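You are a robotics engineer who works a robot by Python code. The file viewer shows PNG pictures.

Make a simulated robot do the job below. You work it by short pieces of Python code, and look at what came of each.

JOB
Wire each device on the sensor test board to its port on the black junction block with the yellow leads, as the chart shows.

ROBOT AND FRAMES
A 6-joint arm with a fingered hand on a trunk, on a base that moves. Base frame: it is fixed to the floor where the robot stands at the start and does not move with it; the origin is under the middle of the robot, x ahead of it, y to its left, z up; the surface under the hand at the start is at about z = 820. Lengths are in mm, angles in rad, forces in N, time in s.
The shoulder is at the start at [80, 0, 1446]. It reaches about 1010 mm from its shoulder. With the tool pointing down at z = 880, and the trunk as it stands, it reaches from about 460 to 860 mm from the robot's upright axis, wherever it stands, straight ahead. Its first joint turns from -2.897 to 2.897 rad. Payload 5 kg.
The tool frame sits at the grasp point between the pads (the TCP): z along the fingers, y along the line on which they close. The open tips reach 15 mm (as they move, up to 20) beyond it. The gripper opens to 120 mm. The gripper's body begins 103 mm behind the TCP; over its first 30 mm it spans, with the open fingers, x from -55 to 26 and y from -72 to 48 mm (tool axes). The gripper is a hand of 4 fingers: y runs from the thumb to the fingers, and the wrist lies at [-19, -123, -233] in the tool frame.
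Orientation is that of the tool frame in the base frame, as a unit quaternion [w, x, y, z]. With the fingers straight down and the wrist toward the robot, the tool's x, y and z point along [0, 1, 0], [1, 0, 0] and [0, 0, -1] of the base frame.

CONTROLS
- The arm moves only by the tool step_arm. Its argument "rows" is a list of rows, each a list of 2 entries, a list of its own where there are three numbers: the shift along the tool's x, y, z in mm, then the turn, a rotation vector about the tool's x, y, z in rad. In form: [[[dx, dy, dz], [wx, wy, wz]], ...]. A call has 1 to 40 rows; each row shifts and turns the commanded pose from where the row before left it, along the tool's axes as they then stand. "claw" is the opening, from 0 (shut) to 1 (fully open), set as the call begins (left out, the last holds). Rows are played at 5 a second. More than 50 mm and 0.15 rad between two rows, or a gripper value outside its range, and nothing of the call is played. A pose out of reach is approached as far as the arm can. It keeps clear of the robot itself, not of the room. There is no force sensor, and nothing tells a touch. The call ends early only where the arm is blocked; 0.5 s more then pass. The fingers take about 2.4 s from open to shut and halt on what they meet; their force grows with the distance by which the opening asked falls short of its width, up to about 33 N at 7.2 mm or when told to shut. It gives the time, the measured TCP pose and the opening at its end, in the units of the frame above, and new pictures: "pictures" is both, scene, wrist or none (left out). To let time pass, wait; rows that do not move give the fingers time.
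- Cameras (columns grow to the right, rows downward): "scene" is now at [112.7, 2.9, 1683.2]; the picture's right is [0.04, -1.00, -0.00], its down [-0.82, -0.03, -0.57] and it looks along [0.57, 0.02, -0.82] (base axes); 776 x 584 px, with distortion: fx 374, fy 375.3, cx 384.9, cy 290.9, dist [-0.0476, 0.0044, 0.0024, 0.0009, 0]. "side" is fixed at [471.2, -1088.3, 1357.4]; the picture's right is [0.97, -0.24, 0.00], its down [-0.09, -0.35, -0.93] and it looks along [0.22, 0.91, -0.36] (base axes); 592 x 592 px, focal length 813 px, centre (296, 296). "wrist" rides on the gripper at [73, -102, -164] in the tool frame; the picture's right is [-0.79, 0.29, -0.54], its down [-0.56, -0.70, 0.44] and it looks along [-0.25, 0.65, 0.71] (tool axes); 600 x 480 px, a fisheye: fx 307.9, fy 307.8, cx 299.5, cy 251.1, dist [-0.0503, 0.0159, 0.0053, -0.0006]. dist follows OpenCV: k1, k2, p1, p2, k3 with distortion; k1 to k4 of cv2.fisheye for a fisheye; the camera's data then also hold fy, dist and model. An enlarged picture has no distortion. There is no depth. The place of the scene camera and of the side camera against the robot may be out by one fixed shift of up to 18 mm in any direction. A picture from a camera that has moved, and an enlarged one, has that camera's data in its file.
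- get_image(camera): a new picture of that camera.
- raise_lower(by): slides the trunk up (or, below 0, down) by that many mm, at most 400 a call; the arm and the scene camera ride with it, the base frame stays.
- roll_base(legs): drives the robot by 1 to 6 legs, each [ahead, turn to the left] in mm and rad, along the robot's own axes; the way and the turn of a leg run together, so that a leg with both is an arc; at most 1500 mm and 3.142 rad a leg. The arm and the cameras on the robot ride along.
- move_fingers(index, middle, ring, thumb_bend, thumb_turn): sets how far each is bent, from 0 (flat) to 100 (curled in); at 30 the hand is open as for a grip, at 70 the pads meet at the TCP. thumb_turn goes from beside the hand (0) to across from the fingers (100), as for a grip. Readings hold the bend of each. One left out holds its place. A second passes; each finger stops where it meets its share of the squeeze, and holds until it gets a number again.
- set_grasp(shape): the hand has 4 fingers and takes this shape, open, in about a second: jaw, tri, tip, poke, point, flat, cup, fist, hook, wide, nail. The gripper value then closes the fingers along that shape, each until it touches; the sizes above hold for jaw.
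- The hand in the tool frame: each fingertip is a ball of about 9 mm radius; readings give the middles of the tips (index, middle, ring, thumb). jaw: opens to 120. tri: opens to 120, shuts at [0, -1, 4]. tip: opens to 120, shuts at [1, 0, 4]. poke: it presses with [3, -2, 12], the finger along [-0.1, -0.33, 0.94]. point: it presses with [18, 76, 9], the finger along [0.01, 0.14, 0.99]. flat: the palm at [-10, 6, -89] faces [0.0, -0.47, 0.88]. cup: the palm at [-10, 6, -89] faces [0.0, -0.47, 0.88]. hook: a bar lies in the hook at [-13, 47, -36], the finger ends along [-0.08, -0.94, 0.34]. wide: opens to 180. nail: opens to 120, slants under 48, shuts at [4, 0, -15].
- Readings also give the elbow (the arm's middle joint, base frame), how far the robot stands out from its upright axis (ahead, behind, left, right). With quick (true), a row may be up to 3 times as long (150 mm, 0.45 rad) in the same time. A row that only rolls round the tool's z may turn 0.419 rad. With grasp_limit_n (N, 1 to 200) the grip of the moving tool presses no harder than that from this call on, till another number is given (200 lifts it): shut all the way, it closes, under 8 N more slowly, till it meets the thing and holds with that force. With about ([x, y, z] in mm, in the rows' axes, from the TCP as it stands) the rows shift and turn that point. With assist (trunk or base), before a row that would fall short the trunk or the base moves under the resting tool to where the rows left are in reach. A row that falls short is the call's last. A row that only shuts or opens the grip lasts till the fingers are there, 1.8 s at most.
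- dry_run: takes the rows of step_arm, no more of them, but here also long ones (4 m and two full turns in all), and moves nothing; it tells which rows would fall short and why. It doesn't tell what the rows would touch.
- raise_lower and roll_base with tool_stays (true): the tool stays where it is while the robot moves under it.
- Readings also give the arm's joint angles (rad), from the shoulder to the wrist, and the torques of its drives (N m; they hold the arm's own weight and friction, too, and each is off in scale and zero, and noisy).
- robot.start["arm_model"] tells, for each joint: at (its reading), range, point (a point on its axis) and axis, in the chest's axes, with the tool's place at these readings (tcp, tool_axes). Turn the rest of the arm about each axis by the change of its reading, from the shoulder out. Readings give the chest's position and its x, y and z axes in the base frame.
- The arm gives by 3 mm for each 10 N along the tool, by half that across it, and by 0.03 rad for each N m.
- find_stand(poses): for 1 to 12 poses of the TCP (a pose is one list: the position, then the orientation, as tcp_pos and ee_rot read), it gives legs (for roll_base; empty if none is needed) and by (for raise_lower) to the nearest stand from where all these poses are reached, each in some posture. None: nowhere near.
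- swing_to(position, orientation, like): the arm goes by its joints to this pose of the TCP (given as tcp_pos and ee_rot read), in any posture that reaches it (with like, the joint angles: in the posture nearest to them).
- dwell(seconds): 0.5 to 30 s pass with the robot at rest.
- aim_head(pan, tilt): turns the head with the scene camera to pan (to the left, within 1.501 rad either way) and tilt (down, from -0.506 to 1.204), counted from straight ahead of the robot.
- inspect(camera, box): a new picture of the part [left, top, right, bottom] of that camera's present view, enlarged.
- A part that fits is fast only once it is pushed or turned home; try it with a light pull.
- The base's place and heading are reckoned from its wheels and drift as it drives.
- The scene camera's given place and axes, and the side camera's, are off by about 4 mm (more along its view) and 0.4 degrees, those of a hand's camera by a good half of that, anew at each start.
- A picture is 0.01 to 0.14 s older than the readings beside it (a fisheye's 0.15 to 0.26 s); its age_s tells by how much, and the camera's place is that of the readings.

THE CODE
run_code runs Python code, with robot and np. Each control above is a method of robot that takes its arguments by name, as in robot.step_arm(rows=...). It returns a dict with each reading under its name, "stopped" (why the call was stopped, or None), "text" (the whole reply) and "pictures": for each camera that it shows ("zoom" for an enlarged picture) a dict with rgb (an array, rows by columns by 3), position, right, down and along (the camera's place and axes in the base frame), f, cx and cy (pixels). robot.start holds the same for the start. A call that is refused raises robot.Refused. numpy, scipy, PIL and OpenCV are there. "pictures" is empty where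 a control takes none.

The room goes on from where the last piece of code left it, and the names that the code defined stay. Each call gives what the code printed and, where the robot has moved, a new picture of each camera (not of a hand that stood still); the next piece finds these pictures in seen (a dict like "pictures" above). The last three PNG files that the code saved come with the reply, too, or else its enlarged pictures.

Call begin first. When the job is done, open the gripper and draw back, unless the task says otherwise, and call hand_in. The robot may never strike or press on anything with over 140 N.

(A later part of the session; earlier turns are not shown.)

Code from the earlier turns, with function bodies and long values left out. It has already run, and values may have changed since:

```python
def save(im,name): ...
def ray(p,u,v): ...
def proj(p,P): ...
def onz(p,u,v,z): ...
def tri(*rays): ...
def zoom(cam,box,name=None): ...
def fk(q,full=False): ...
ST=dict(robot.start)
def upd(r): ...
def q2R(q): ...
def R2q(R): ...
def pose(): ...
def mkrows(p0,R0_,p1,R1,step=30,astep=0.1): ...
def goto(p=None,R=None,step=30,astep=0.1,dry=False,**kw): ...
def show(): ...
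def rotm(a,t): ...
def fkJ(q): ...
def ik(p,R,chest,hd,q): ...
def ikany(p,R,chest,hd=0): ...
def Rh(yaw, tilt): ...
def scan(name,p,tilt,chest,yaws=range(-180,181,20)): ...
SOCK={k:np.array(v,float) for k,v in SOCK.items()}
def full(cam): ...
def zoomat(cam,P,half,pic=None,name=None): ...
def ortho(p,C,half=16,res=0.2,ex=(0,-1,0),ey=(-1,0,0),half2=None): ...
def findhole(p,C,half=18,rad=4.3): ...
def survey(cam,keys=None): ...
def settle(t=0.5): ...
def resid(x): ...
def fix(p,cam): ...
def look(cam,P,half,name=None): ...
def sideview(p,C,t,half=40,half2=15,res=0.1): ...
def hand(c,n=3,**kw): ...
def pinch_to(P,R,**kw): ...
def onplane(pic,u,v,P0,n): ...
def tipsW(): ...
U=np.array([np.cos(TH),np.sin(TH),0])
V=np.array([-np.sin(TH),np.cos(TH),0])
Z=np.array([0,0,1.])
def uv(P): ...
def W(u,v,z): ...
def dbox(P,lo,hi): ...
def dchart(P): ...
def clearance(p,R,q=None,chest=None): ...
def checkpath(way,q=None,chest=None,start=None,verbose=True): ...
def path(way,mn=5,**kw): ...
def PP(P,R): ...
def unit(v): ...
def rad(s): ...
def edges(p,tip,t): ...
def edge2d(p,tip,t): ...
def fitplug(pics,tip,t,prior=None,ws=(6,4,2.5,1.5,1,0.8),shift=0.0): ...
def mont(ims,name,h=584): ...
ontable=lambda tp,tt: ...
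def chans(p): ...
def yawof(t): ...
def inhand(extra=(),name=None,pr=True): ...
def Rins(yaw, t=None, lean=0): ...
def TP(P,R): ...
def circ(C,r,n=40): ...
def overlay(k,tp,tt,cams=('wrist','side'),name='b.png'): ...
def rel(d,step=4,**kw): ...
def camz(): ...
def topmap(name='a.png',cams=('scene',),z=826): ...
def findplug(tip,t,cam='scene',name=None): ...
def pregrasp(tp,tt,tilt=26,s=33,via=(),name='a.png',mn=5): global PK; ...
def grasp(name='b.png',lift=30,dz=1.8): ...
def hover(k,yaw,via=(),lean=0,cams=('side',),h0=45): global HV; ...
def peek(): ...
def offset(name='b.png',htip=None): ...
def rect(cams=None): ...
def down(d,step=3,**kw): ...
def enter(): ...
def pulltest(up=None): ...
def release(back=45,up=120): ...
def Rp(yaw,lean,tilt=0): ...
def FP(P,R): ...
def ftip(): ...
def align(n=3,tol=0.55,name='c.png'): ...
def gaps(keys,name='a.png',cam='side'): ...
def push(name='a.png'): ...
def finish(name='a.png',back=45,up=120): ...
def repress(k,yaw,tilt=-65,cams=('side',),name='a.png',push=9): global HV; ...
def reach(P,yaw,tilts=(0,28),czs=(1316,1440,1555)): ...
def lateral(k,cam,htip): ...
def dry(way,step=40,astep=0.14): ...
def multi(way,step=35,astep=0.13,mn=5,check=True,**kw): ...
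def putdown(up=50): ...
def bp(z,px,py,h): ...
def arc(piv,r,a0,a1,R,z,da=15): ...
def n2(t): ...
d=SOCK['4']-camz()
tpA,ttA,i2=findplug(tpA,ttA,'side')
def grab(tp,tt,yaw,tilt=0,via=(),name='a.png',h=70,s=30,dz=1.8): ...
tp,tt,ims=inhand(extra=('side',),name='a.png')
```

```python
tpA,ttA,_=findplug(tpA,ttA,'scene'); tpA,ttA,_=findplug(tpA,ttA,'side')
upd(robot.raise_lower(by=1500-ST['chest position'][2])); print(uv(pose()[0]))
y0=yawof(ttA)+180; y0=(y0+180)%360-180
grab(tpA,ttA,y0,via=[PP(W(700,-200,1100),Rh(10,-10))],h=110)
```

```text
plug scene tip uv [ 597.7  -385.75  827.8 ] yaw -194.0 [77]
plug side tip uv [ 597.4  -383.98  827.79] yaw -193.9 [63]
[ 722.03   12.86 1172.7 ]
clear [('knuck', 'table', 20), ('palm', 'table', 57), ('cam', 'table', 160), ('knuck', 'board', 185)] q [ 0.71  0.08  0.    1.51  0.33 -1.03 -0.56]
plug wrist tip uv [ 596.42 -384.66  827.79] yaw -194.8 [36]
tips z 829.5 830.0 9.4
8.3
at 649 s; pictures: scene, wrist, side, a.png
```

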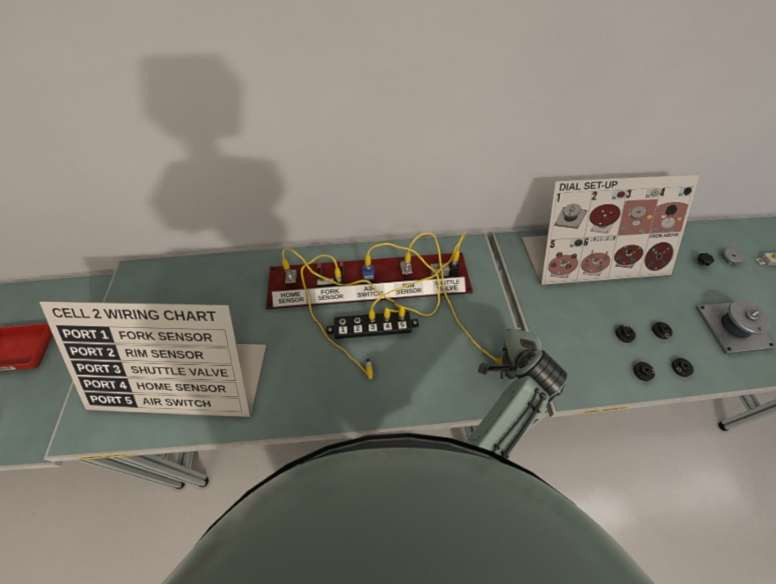

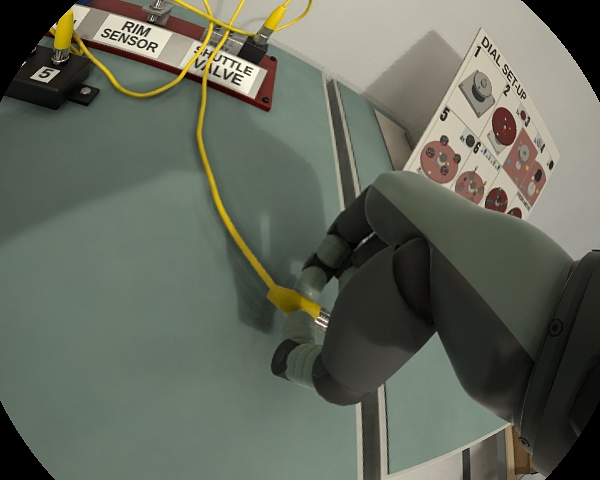

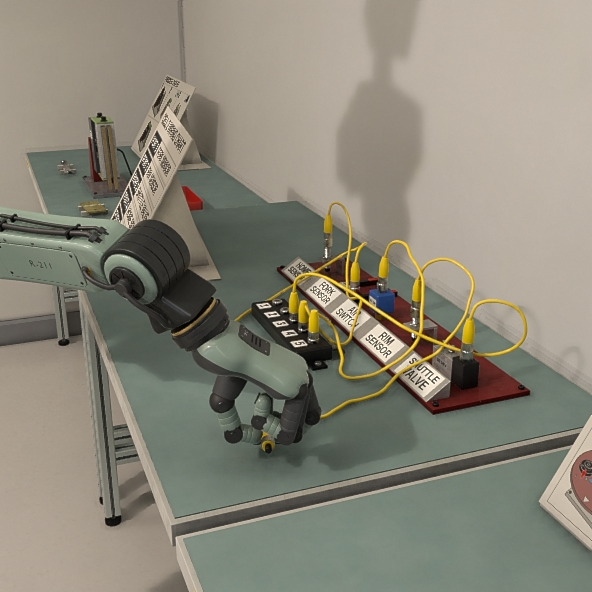

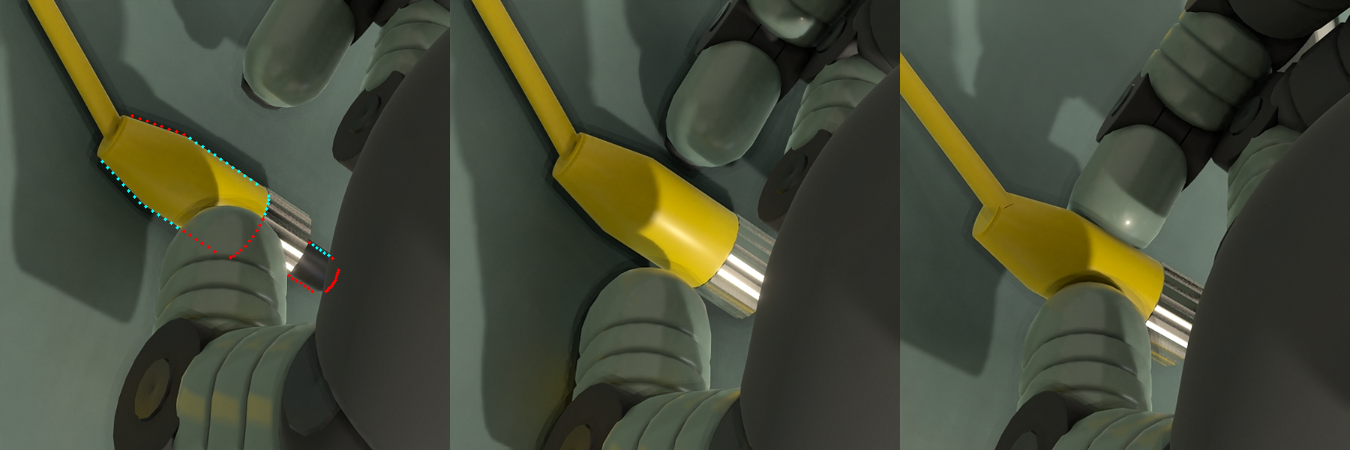

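```python
way=[PP(W(605,-270,852),Rh(-60,0)),PP(W(618,-170,850),Rh(-124,0))]
d=dry(way+[PP(W(618,-170,830),Rh(-124,0)),PP(W(618,-170,890),Rh(-124,0))]); print(d); assert 'every row' in d
multi(way,astep=0.14); print(ST['opening'])
ims=[look('wrist',tipsW()[0],60)['rgb']]
putdown(55); settle(); ims.append(look('wrist',W(618,-170,828),80)['rgb']); mont(ims,'a.png',500)
z1=look('side',W(820,-200,870),130,'b.png')
```

```text
would fall short: row 17 (row 17: joint 5 at its end (1 is at the shoulder); short by 7.0 mm and 0.0 rad; the last pose is in reach with the trunk moved by 50.0 mm; with assist the robot looks for a place from which the rows are in reach)

Traceback (most recent call last):
  File "code133", line 2, in <module>
    d=dry(way+[PP(W(618,-170,830),Rh(-124,0)),PP(W(618,-170,890),Rh(-124,0))]); print(d); assert 'every row' in d
                                                                                                 ^^^^^^^^^^^^^^^^
AssertionError
at 649 s; pictures: scene, wrist, side
```

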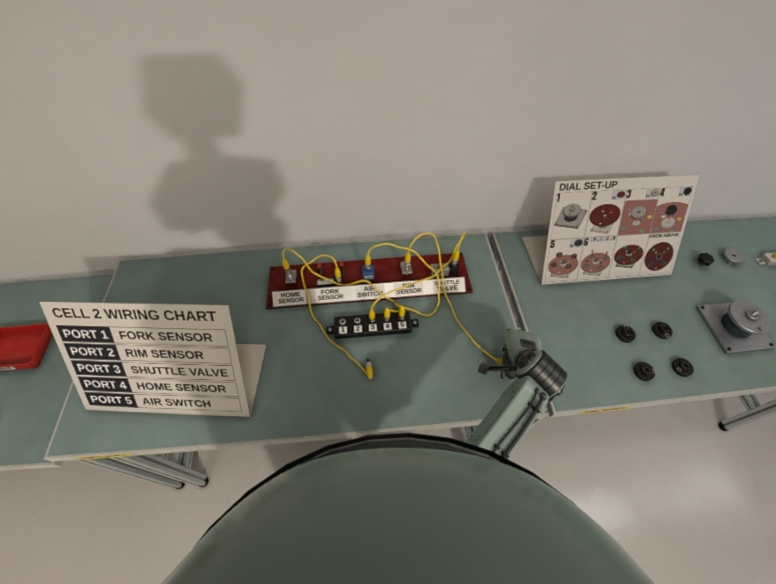

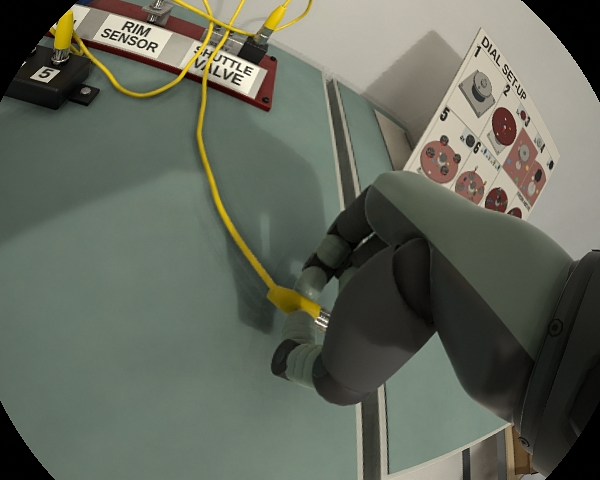

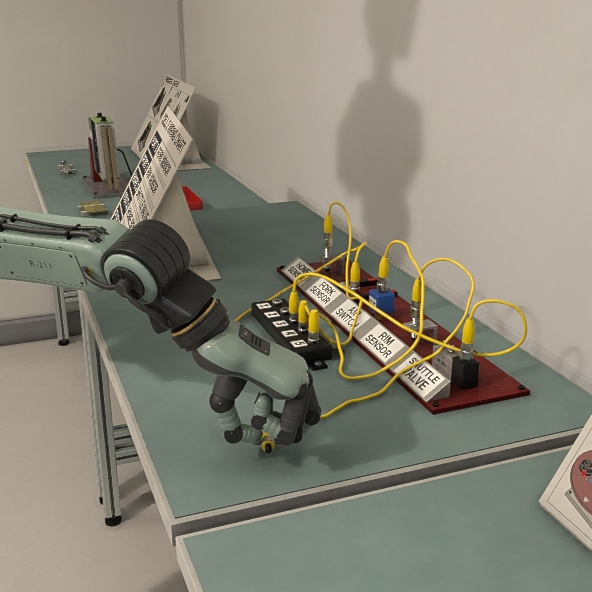

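```python
way=[PP(W(605,-270,852),Rh(-60,0)),PP(W(620,-170,850),Rh(-121,0))]
d=dry(way+[PP(W(620,-170,830),Rh(-121,0)),PP(W(620,-170,868),Rh(-121,0))]); print(d); assert 'every row' in d
multi(way,astep=0.14); print(ST['opening'])
ims=[look('wrist',tipsW()[0],60)['rgb']]
putdown(35); upd(robot.raise_lower(by=40)); settle(); ims.append(look('wrist',W(618,-170,828),80)['rgb']); mont(ims,'a.png',500)
z1=look('side',W(820,-200,870),130,'b.png')
```

```text
every row is in reach

clear [('knuck', 'table', 22), ('palm', 'table', 59), ('knuck', 'block', 65), ('palm', 'block', 71)] q [-0.06  0.23  0.    1.32 -0.56 -1.9   2.07]
8.4
at 658 s; pictures: scene, wrist, side, a.png, b.png
```

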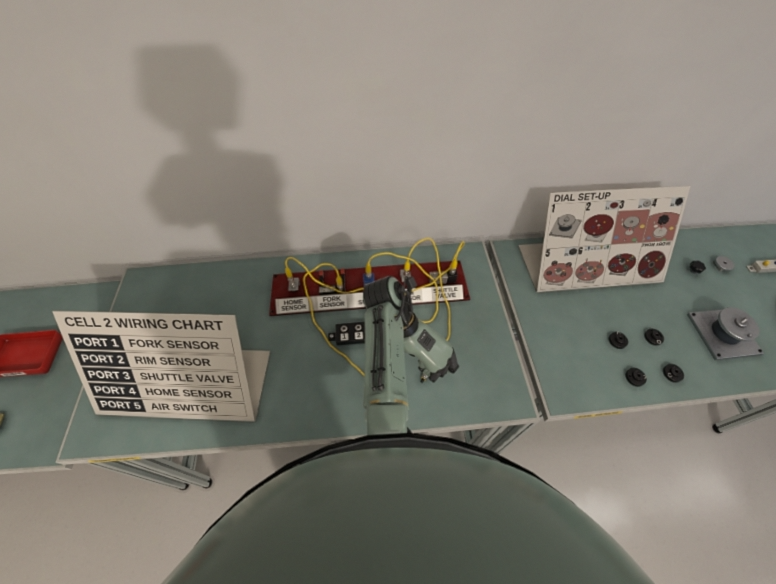

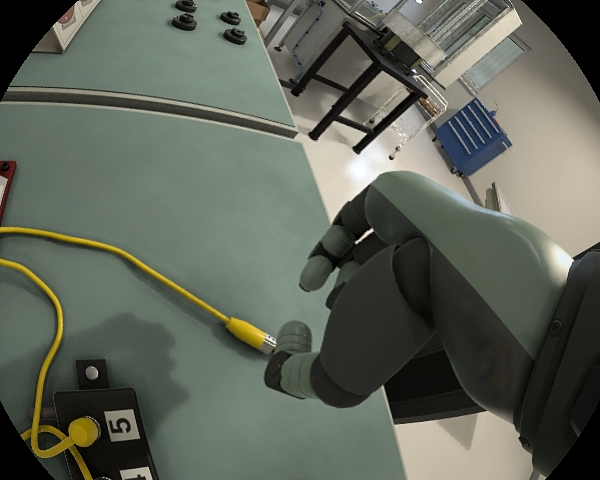

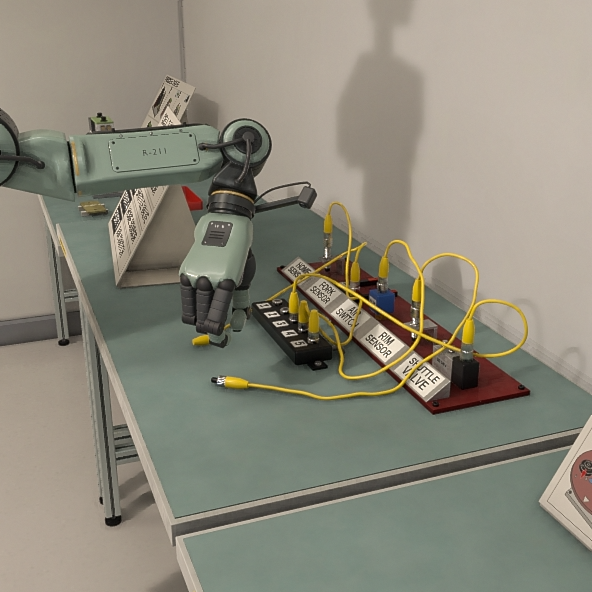

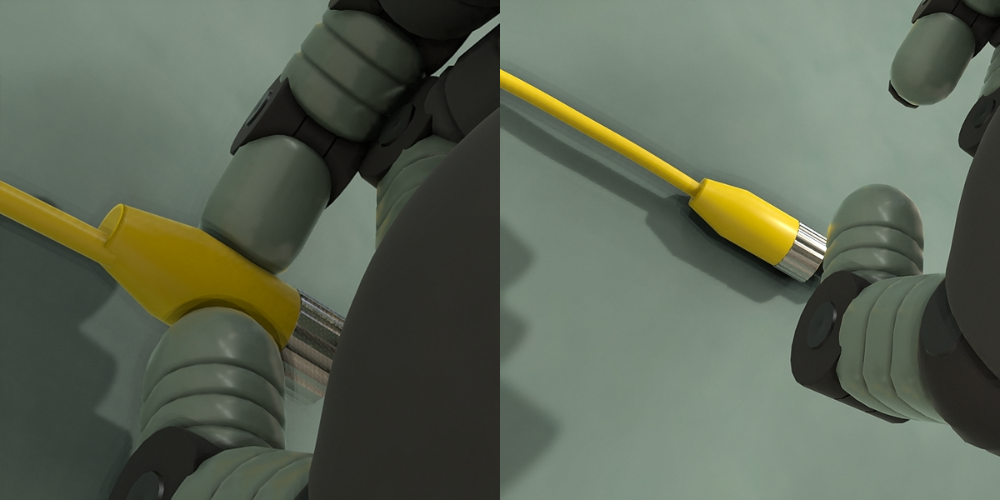

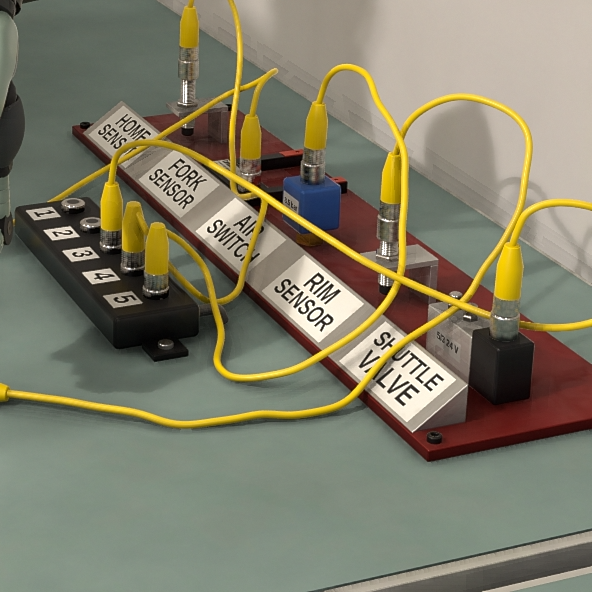

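```python
tp,tt,_=findplug(W(598,-152,827.5),unit(-0.78*U+0.62*V),'side')
G=tp-33*tt; Rg=Rh(yawof(tt),27)
way=[PP(G+105*Z,Rh(-60,0)),PP(G+170*Z,Rh(10,10))]
d=dry(way); print(d); assert 'every row' in d
multi(way,astep=0.14)
upd(robot.raise_lower(by=1455-ST['chest position'][2]))
way=[PP(G+60*Z,Rg),PP(G+16*Z,Rg)]
d=dry(way+[PP(G,Rg)]); print(d); assert 'every row' in d
multi(way); settle()
tp,tt,ims=findplug(tp,tt,'wrist','a.png'); PK=dict(tp=tp,tt=tt,tilt=27,s=33); print(ST['chest position'],ST['joint angles'])
```

```text
plug side tip uv [ 597.89 -147.    827.79] yaw 59.7 [67]
every row is in reach

clear [('knuck', 'table', 80), ('knuck', 'block', 92), ('knuck', 's5', 102), ('palm', 's5', 105)] q [ 0.48 -0.03  0.    1.95  0.5  -1.47 -0.54]
every row is in reach

clear [('knuck', 'table', 11), ('knuck', 'block', 41), ('palm', 'table', 47), ('palm', 'block', 54)] q [ 0.49  0.42  0.    1.05  0.69 -1.84 -1.32]
plug wrist tip uv [ 594.94 -147.92  827.8 ] yaw 59.6 [46]
[131.6, -0.4, 1457.1] [0.497, 0.422, 0.0, 1.04, 0.691, -1.843, -1.323]
at 667 s; pictures: scene, wrist, side, a.png
```

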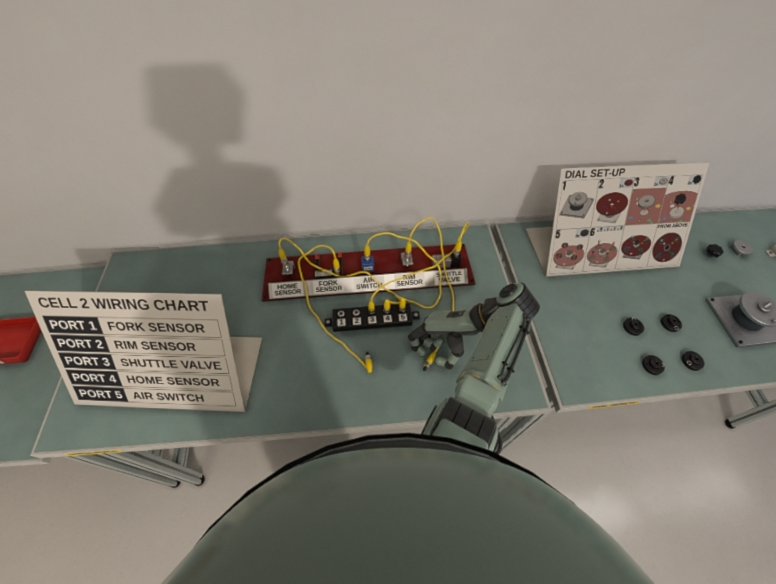

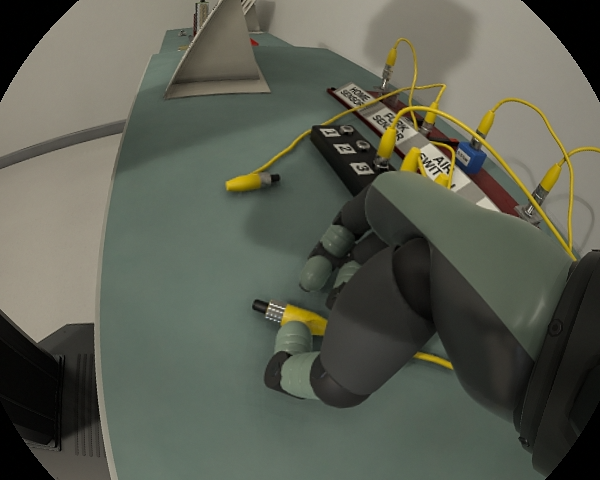

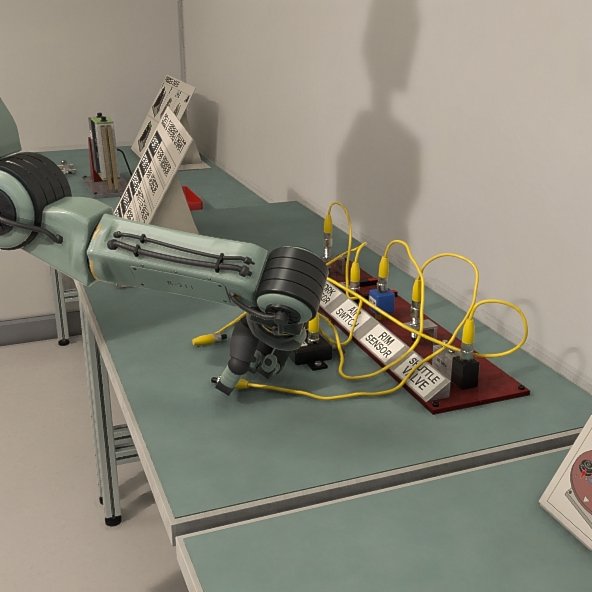

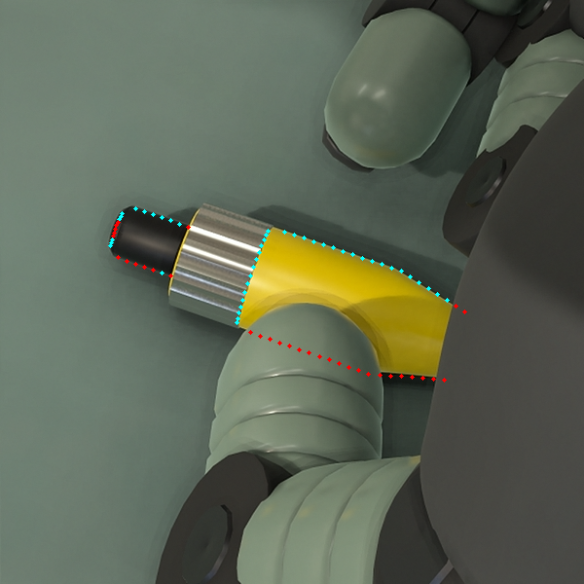

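```python
grasp()
```

```text
down: tips z 830.1 831.5 [[4.4, 23.5, -15.0], [-11.1, -4.2, -55.6], [-34.0, -8.9, -65.7], [3.0, -23.2, -17.1]] [-0.19, 19.89, -0.73, 6.44, 1.39, -0.49, -0.03]
shut: tips z 828.6 831.1 11.2
inhand tip [33.23 -2.11 -0.52] tilt xz 25.1 xy -2.4 s 31.8 t [-0.88  0.47  0.03] [52] open 11.2
inhand tip [34.23 -7.86 -1.78] tilt xz 21.1 xy -6.6 s 32.9 t [-0.91  0.4   0.1 ] [44] open 8.6
at 672 s; pictures: scene, wrist, side, b.png
```

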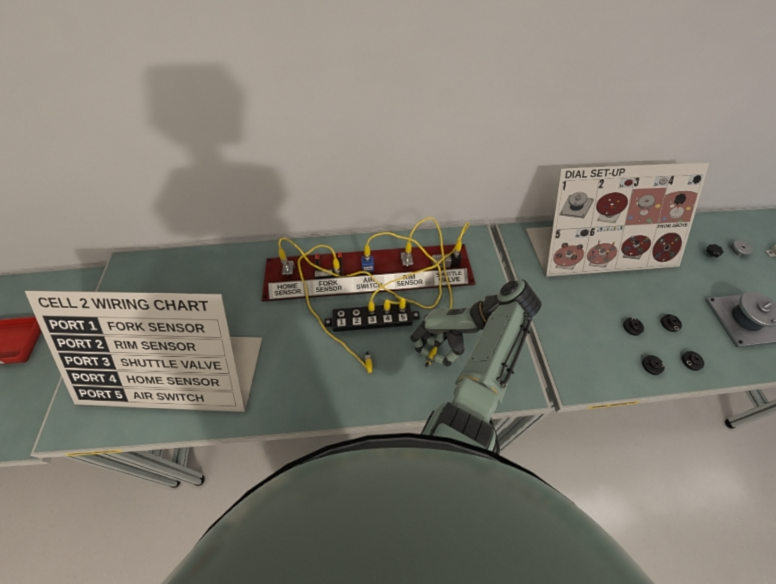

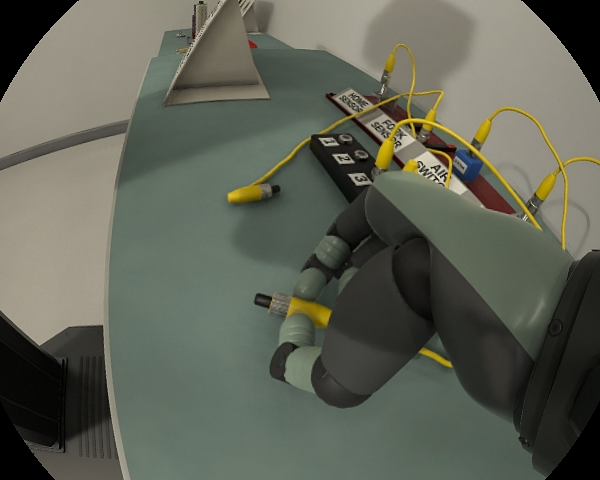

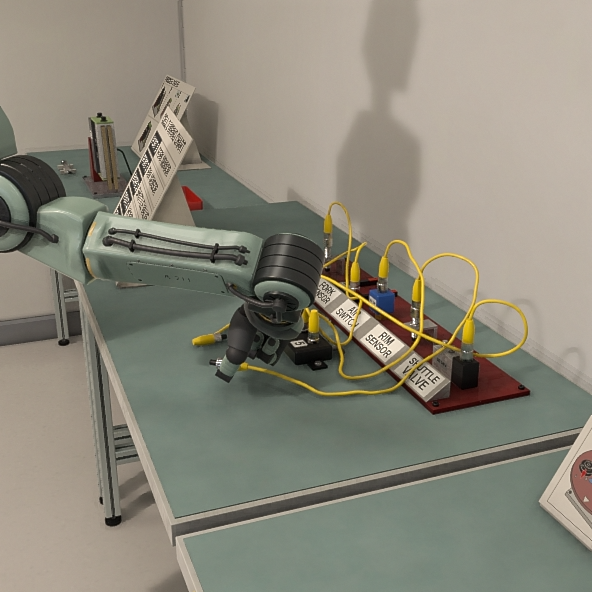

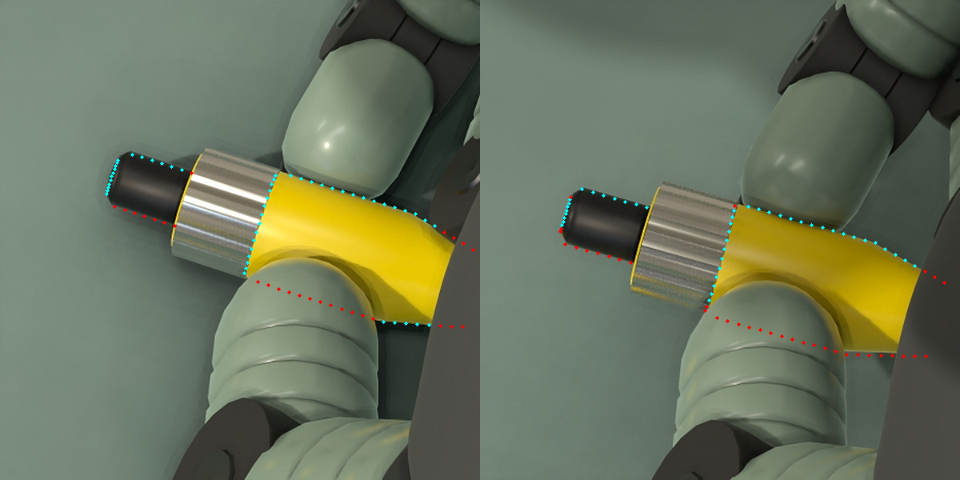

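```python
Ri=Rins(48,lean=-1.5); S=SOCK['2']
way=[PP(W(650,-175,900),Rh(55,10)),TP(W(760,-170,1045),Ri)]
d=dry(way); print(d); assert 'every row' in d
multi(way)
upd(robot.raise_lower(by=1345-ST['chest position'][2]))
multi([TP(W(775,-130,968),Ri),TP(W(795,-40,968),Ri)]); settle()
tp,tt,ims=inhand(extra=('side',),name='a.png'); print(uv(tp),ST['chest position'])
look('side',W(800,-130,910),150,'b.png');
```

```text
every row is in reach

clear [('knuck', 'table', 44), ('knuck', 'block', 46), ('knuck', 's5', 60), ('palm', 's5', 69)] q [ 0.11 -0.08  0.    2.09  0.12 -0.65 -1.38]
clear [('knuck', 's5', 85), ('knuck', 's4', 87), ('knuck', 's3', 90), ('knuck', 'sair', 96)] q [-0.27  0.03  0.    2.08 -0.42 -0.8  -0.9 ]
inhand tip [32.79 -7.92 -2.56] tilt xz 18.9 xy -4.5 s 31.6 t [ 0.02  0.04 -1.  ] [52, 48] open 5.9
[794.86 -40.44 969.13] [129.4, 0.6, 1344.8]
at 679 s; pictures: scene, wrist, side, a.png, b.png
```

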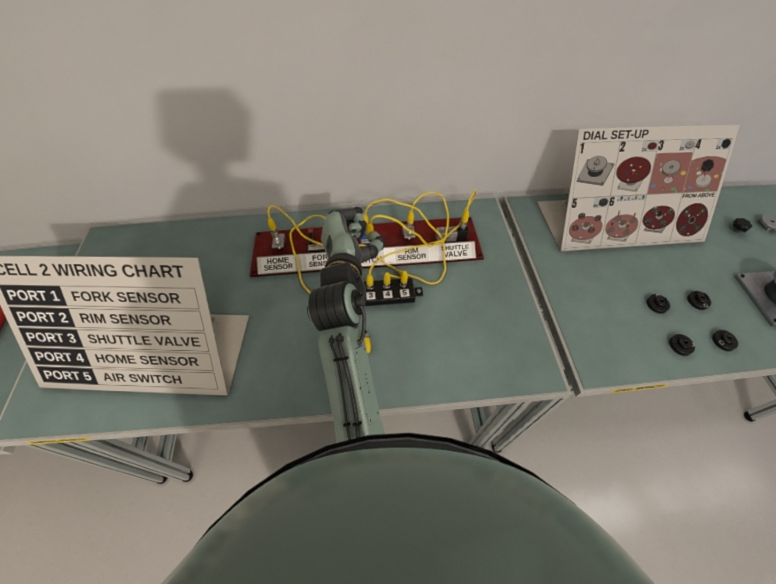

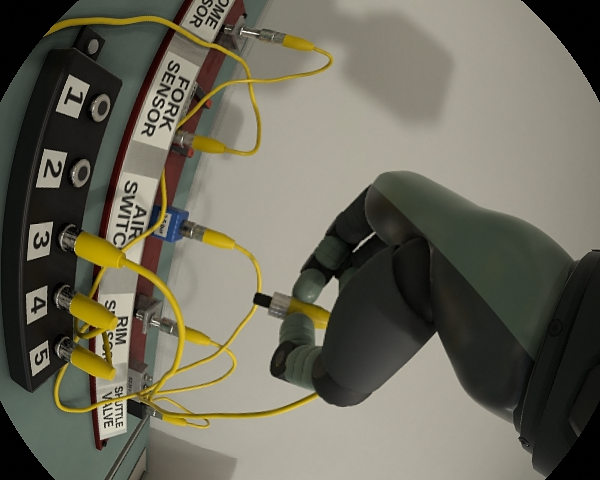

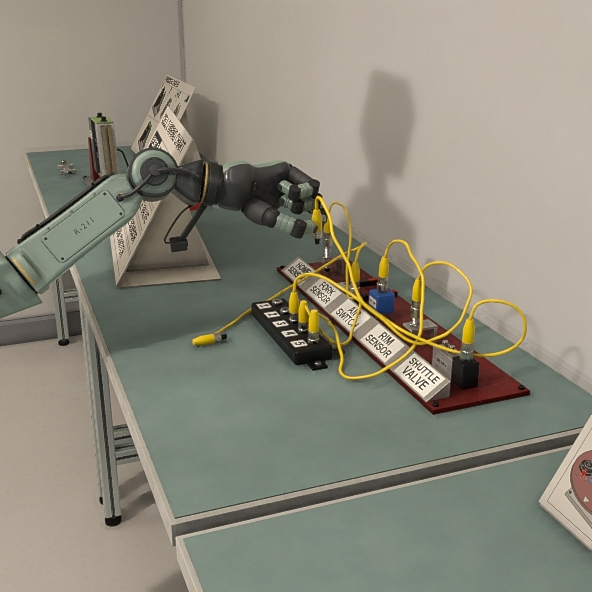

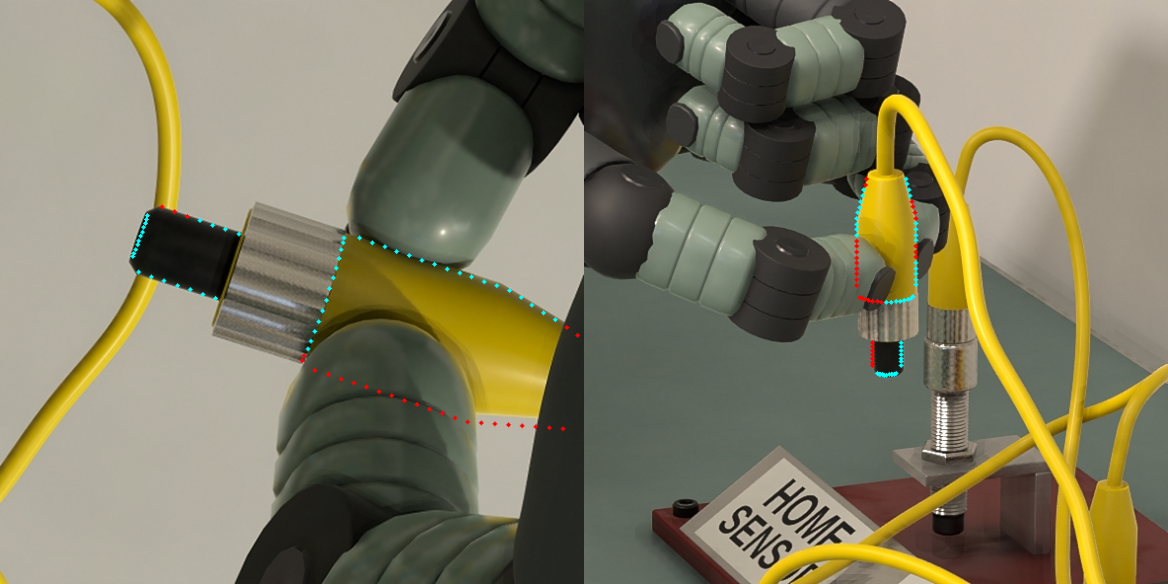

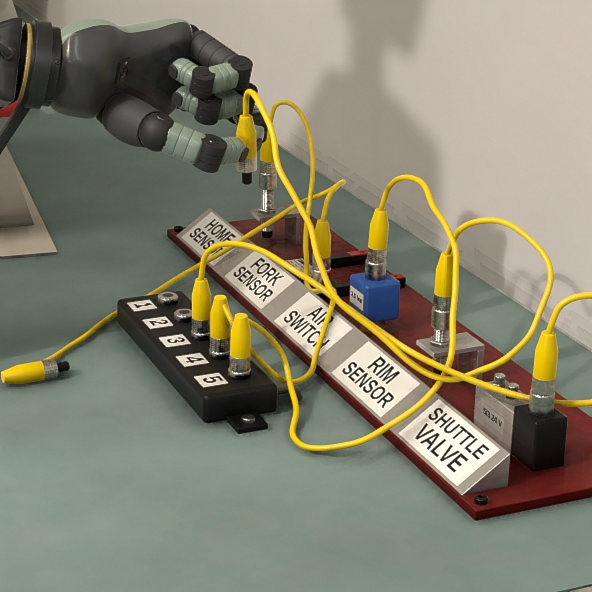

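```python
Ri=Rins(48,lean=0)
hover('2',48,via=[TP(W(780,18,955),Ri),TP(W(765,14,905),Ri)],h0=28,lean=1.5)
offset('c.png',htip=4)
```

```text
clear [('knuck', 's3', 17), ('cam', 'table', 28), ('knuck', 'block', 39), ('knuck', 's2', 42)] q [-0.43 -0.08  0.    1.89 -0.82 -0.65 -0.49]
inhand tip [33.94 -7.24 -1.57] tilt xz 20.3 xy -3.3 s 33.1 t [ 0.04  0.   -1.  ] [41, 37] open 6.6
off [ 3.32  2.36 11.37]
clear [('knuck', 's3', 16), ('cam', 'table', 30), ('knuck', 'block', 32), ('knuck', 's2', 36)] q [-0.41 -0.07  0.    1.89 -0.73 -0.68 -0.56]
inhand tip [31.49 -8.59 -2.95] tilt xz 20.3 xy -8.8 s 30.6 t [-0.08 -0.06 -0.99] [38, 36] open 6.6
off [-2.19 -1.56  4.77] cam [573.53  70.15 870.74] [0.13, 12.68, -0.74, 10.04, -0.69, 1.51, 0.14]
lateral [0.25 1.21] offset [ 1.1  -0.47] h 4.0
at 683 s; pictures: scene, wrist, side, a.png, b.png, c.png
```

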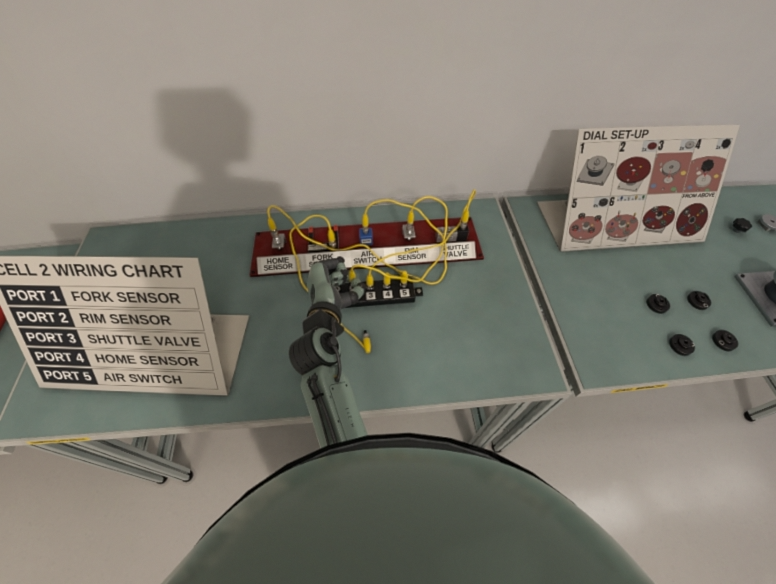

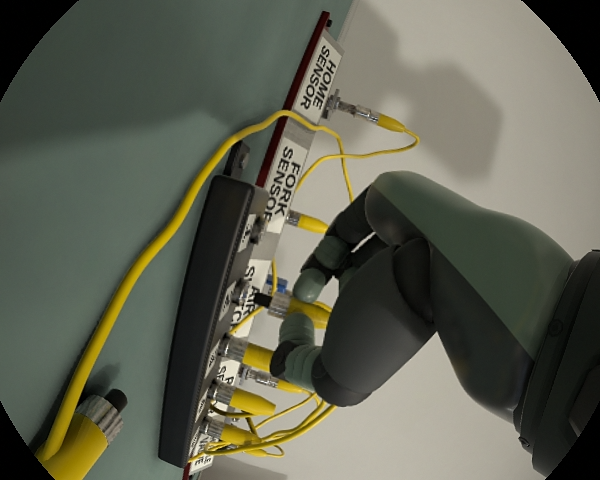

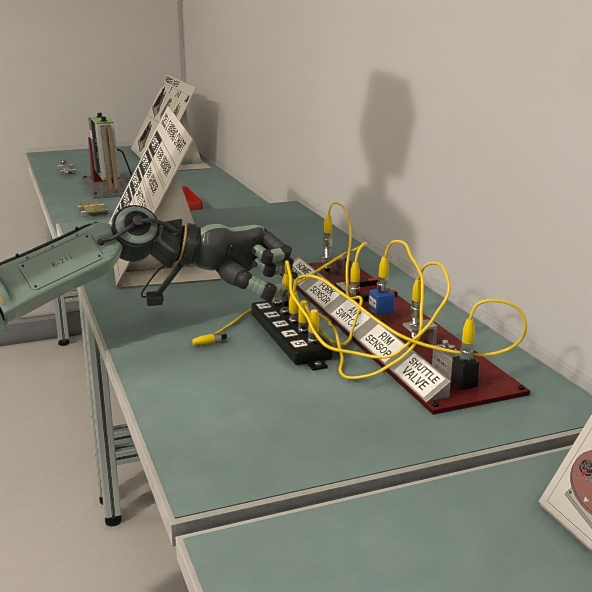

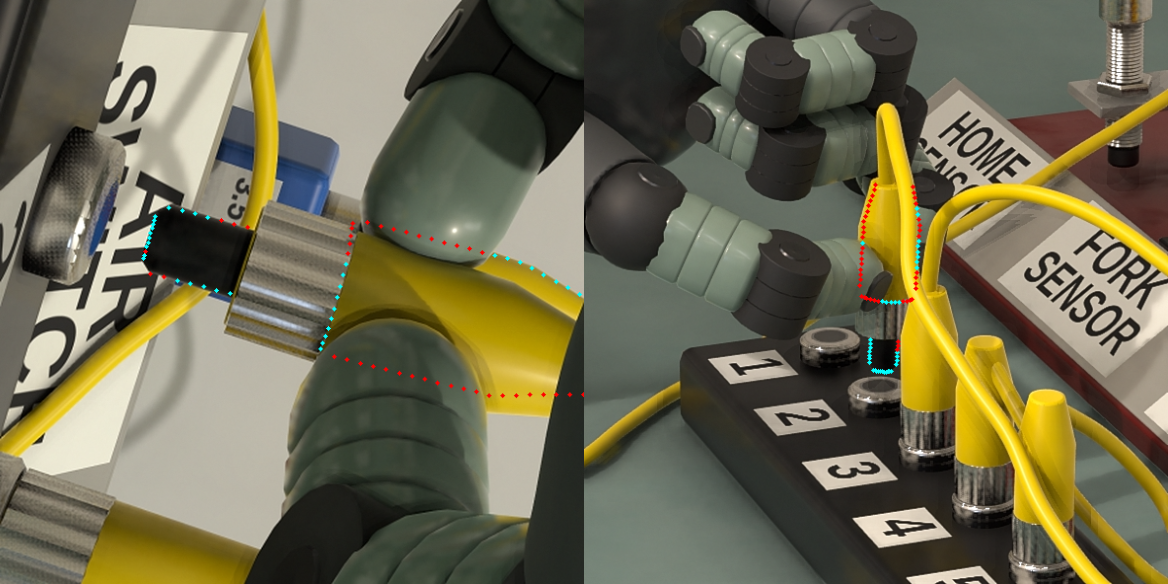

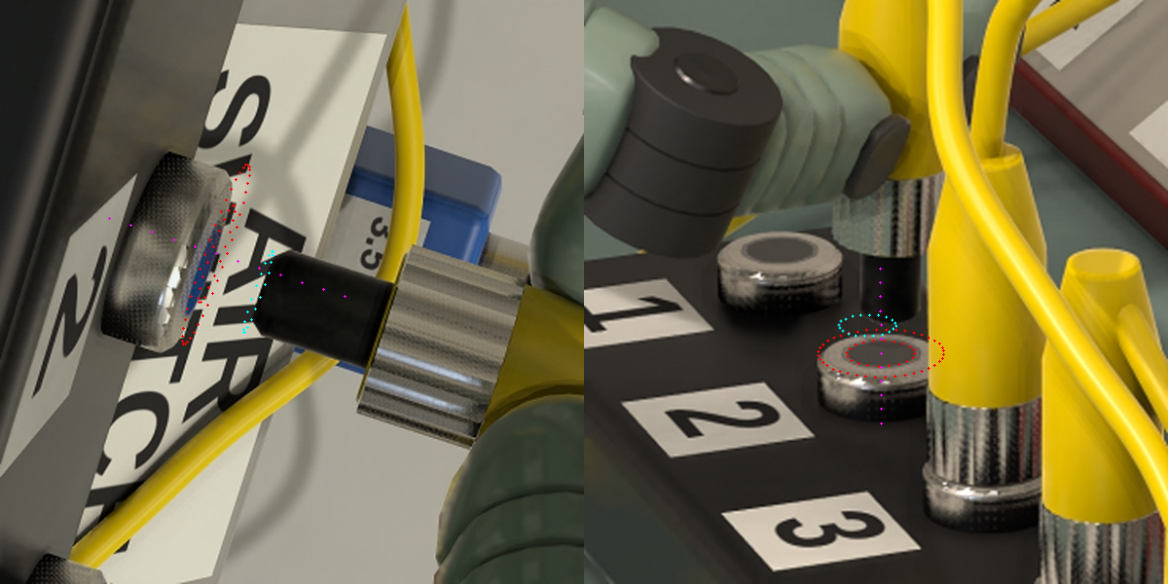

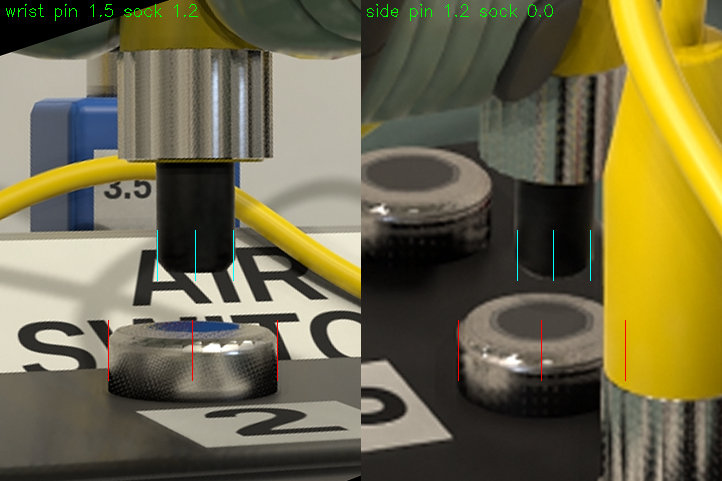

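```python
HV['h']=5.6; print(align())
```

```text
lateral [0.25 1.36] offset [ 1.25 -0.5 ] h 5.6
lateral [ 0.65 -0.84] offset [-0.95 -0.45] h 5.6
lateral [0.5  0.26] offset [ 0.14 -0.53] h 5.6
True
at 685 s; pictures: scene, wrist, side, c.png
```

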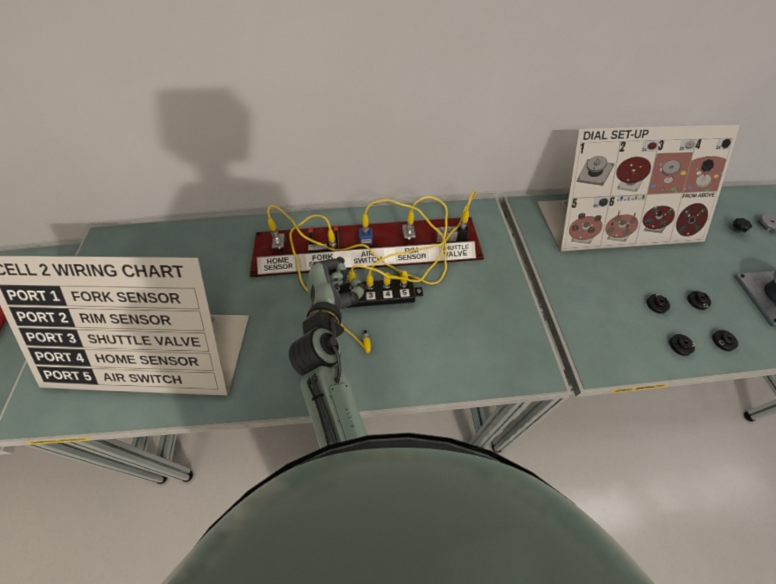

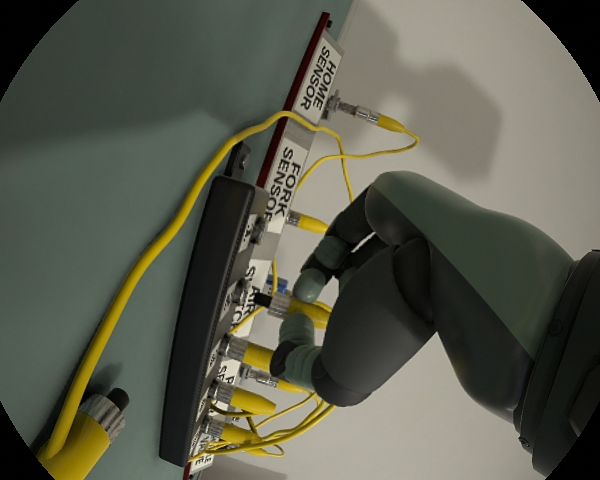

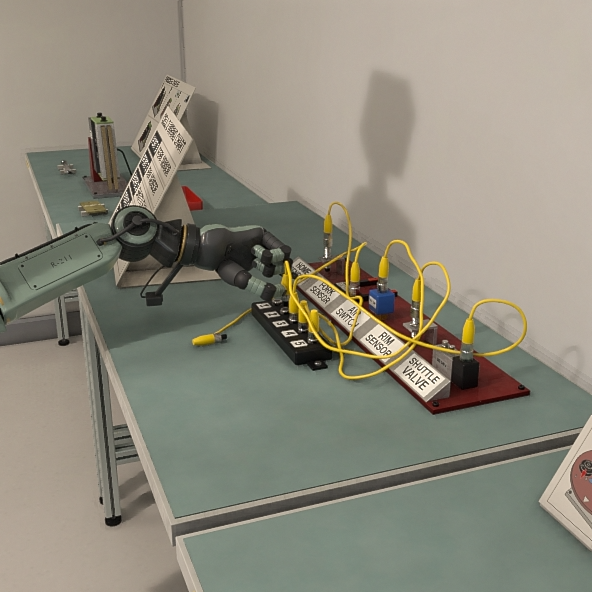

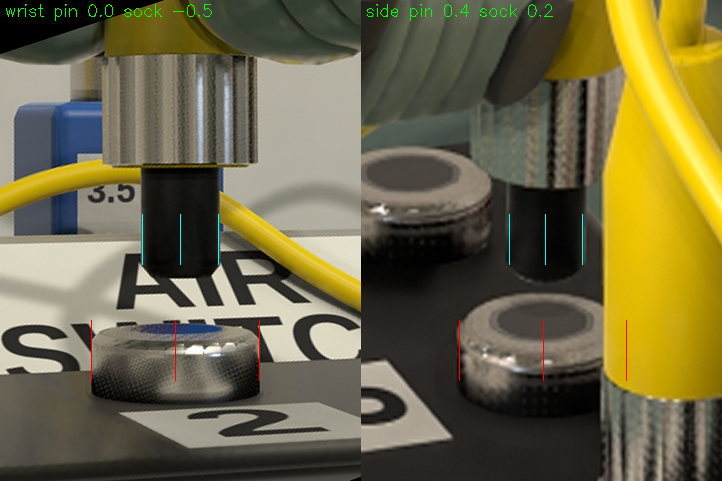

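```python
rel([0,0.3,0]); HV['h']=5.3; push()
```

```text
tq0 12.44 9.84
cmd 10 moved [-0.6  1.1 -8.7] tq 10.74 8.67 camz 862
cmd 16 moved [ -0.6  -0.5 -12. ] tq 7.6 6.17 camz 859
cmd 21 moved [ -0.5   0.2 -14.9] tq 5.07 3.27 camz 855
cmd 24 moved [ -0.6  -1.  -19. ] tq 5.88 4.09 camz 851
at 691 s; pictures: scene, wrist, side, a.png
```

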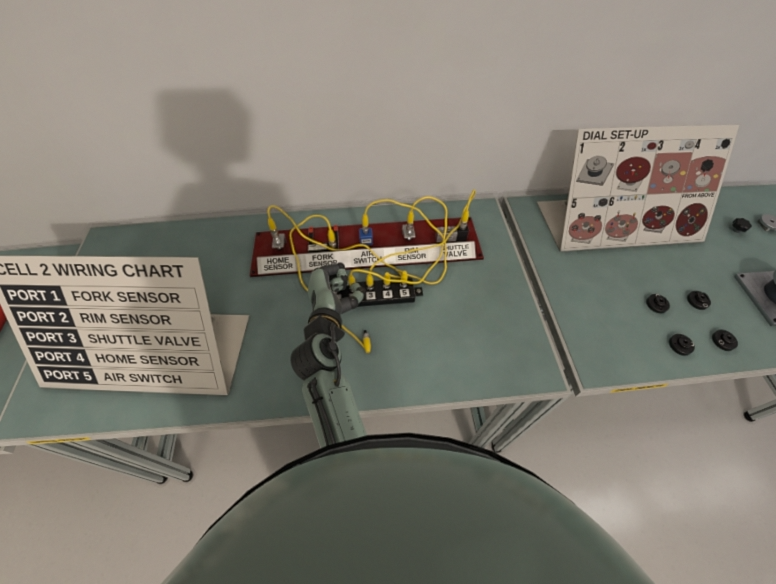

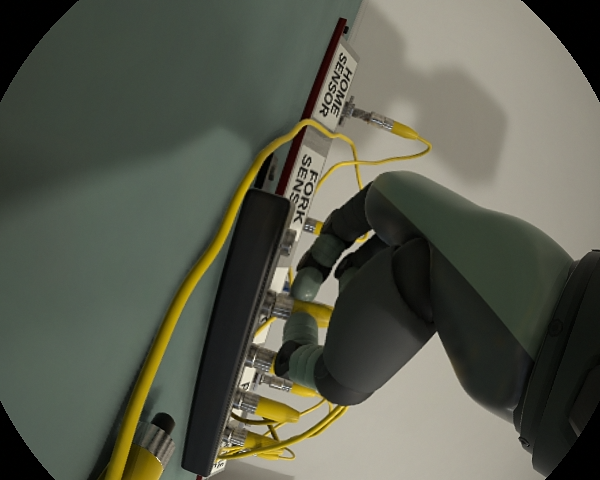

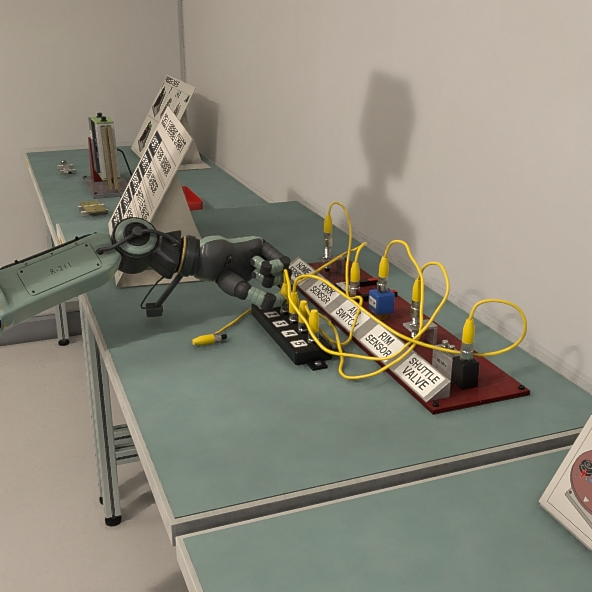

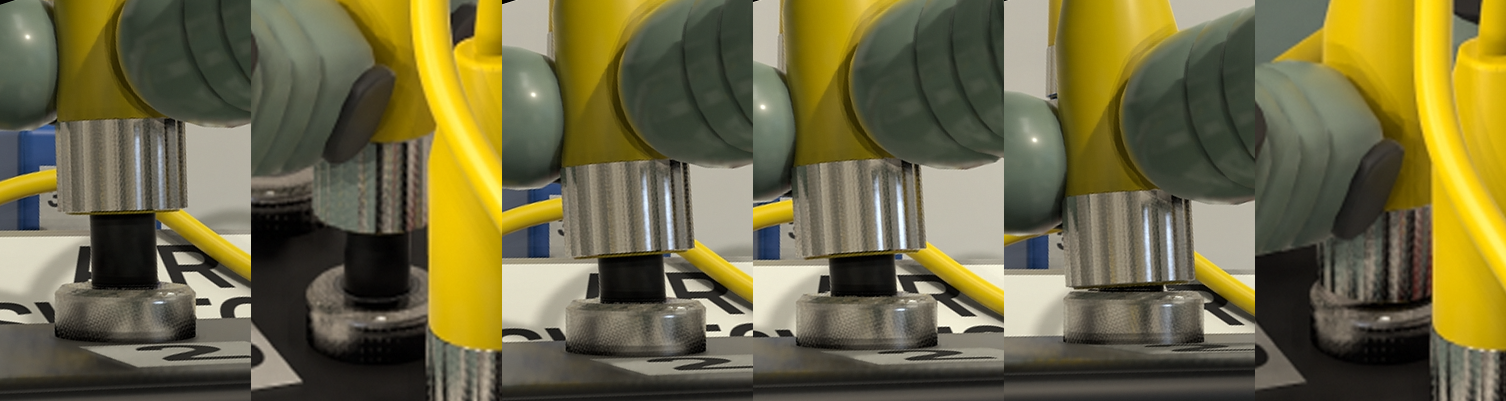

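```python
d=SOCK['2']-camz(); d[2]=0; r=np.cross(unit(d),Z)
rel(1.2*r); settle(); ims=rect(); ims+=down(2,step=2); mont(ims,'a.png',401)
```

```text
cmd 26 moved [ -1.   -1.4 -19.1] tq 4.48 2.91 camz 851
at 693 s; pictures: scene, wrist, side, a.png
```

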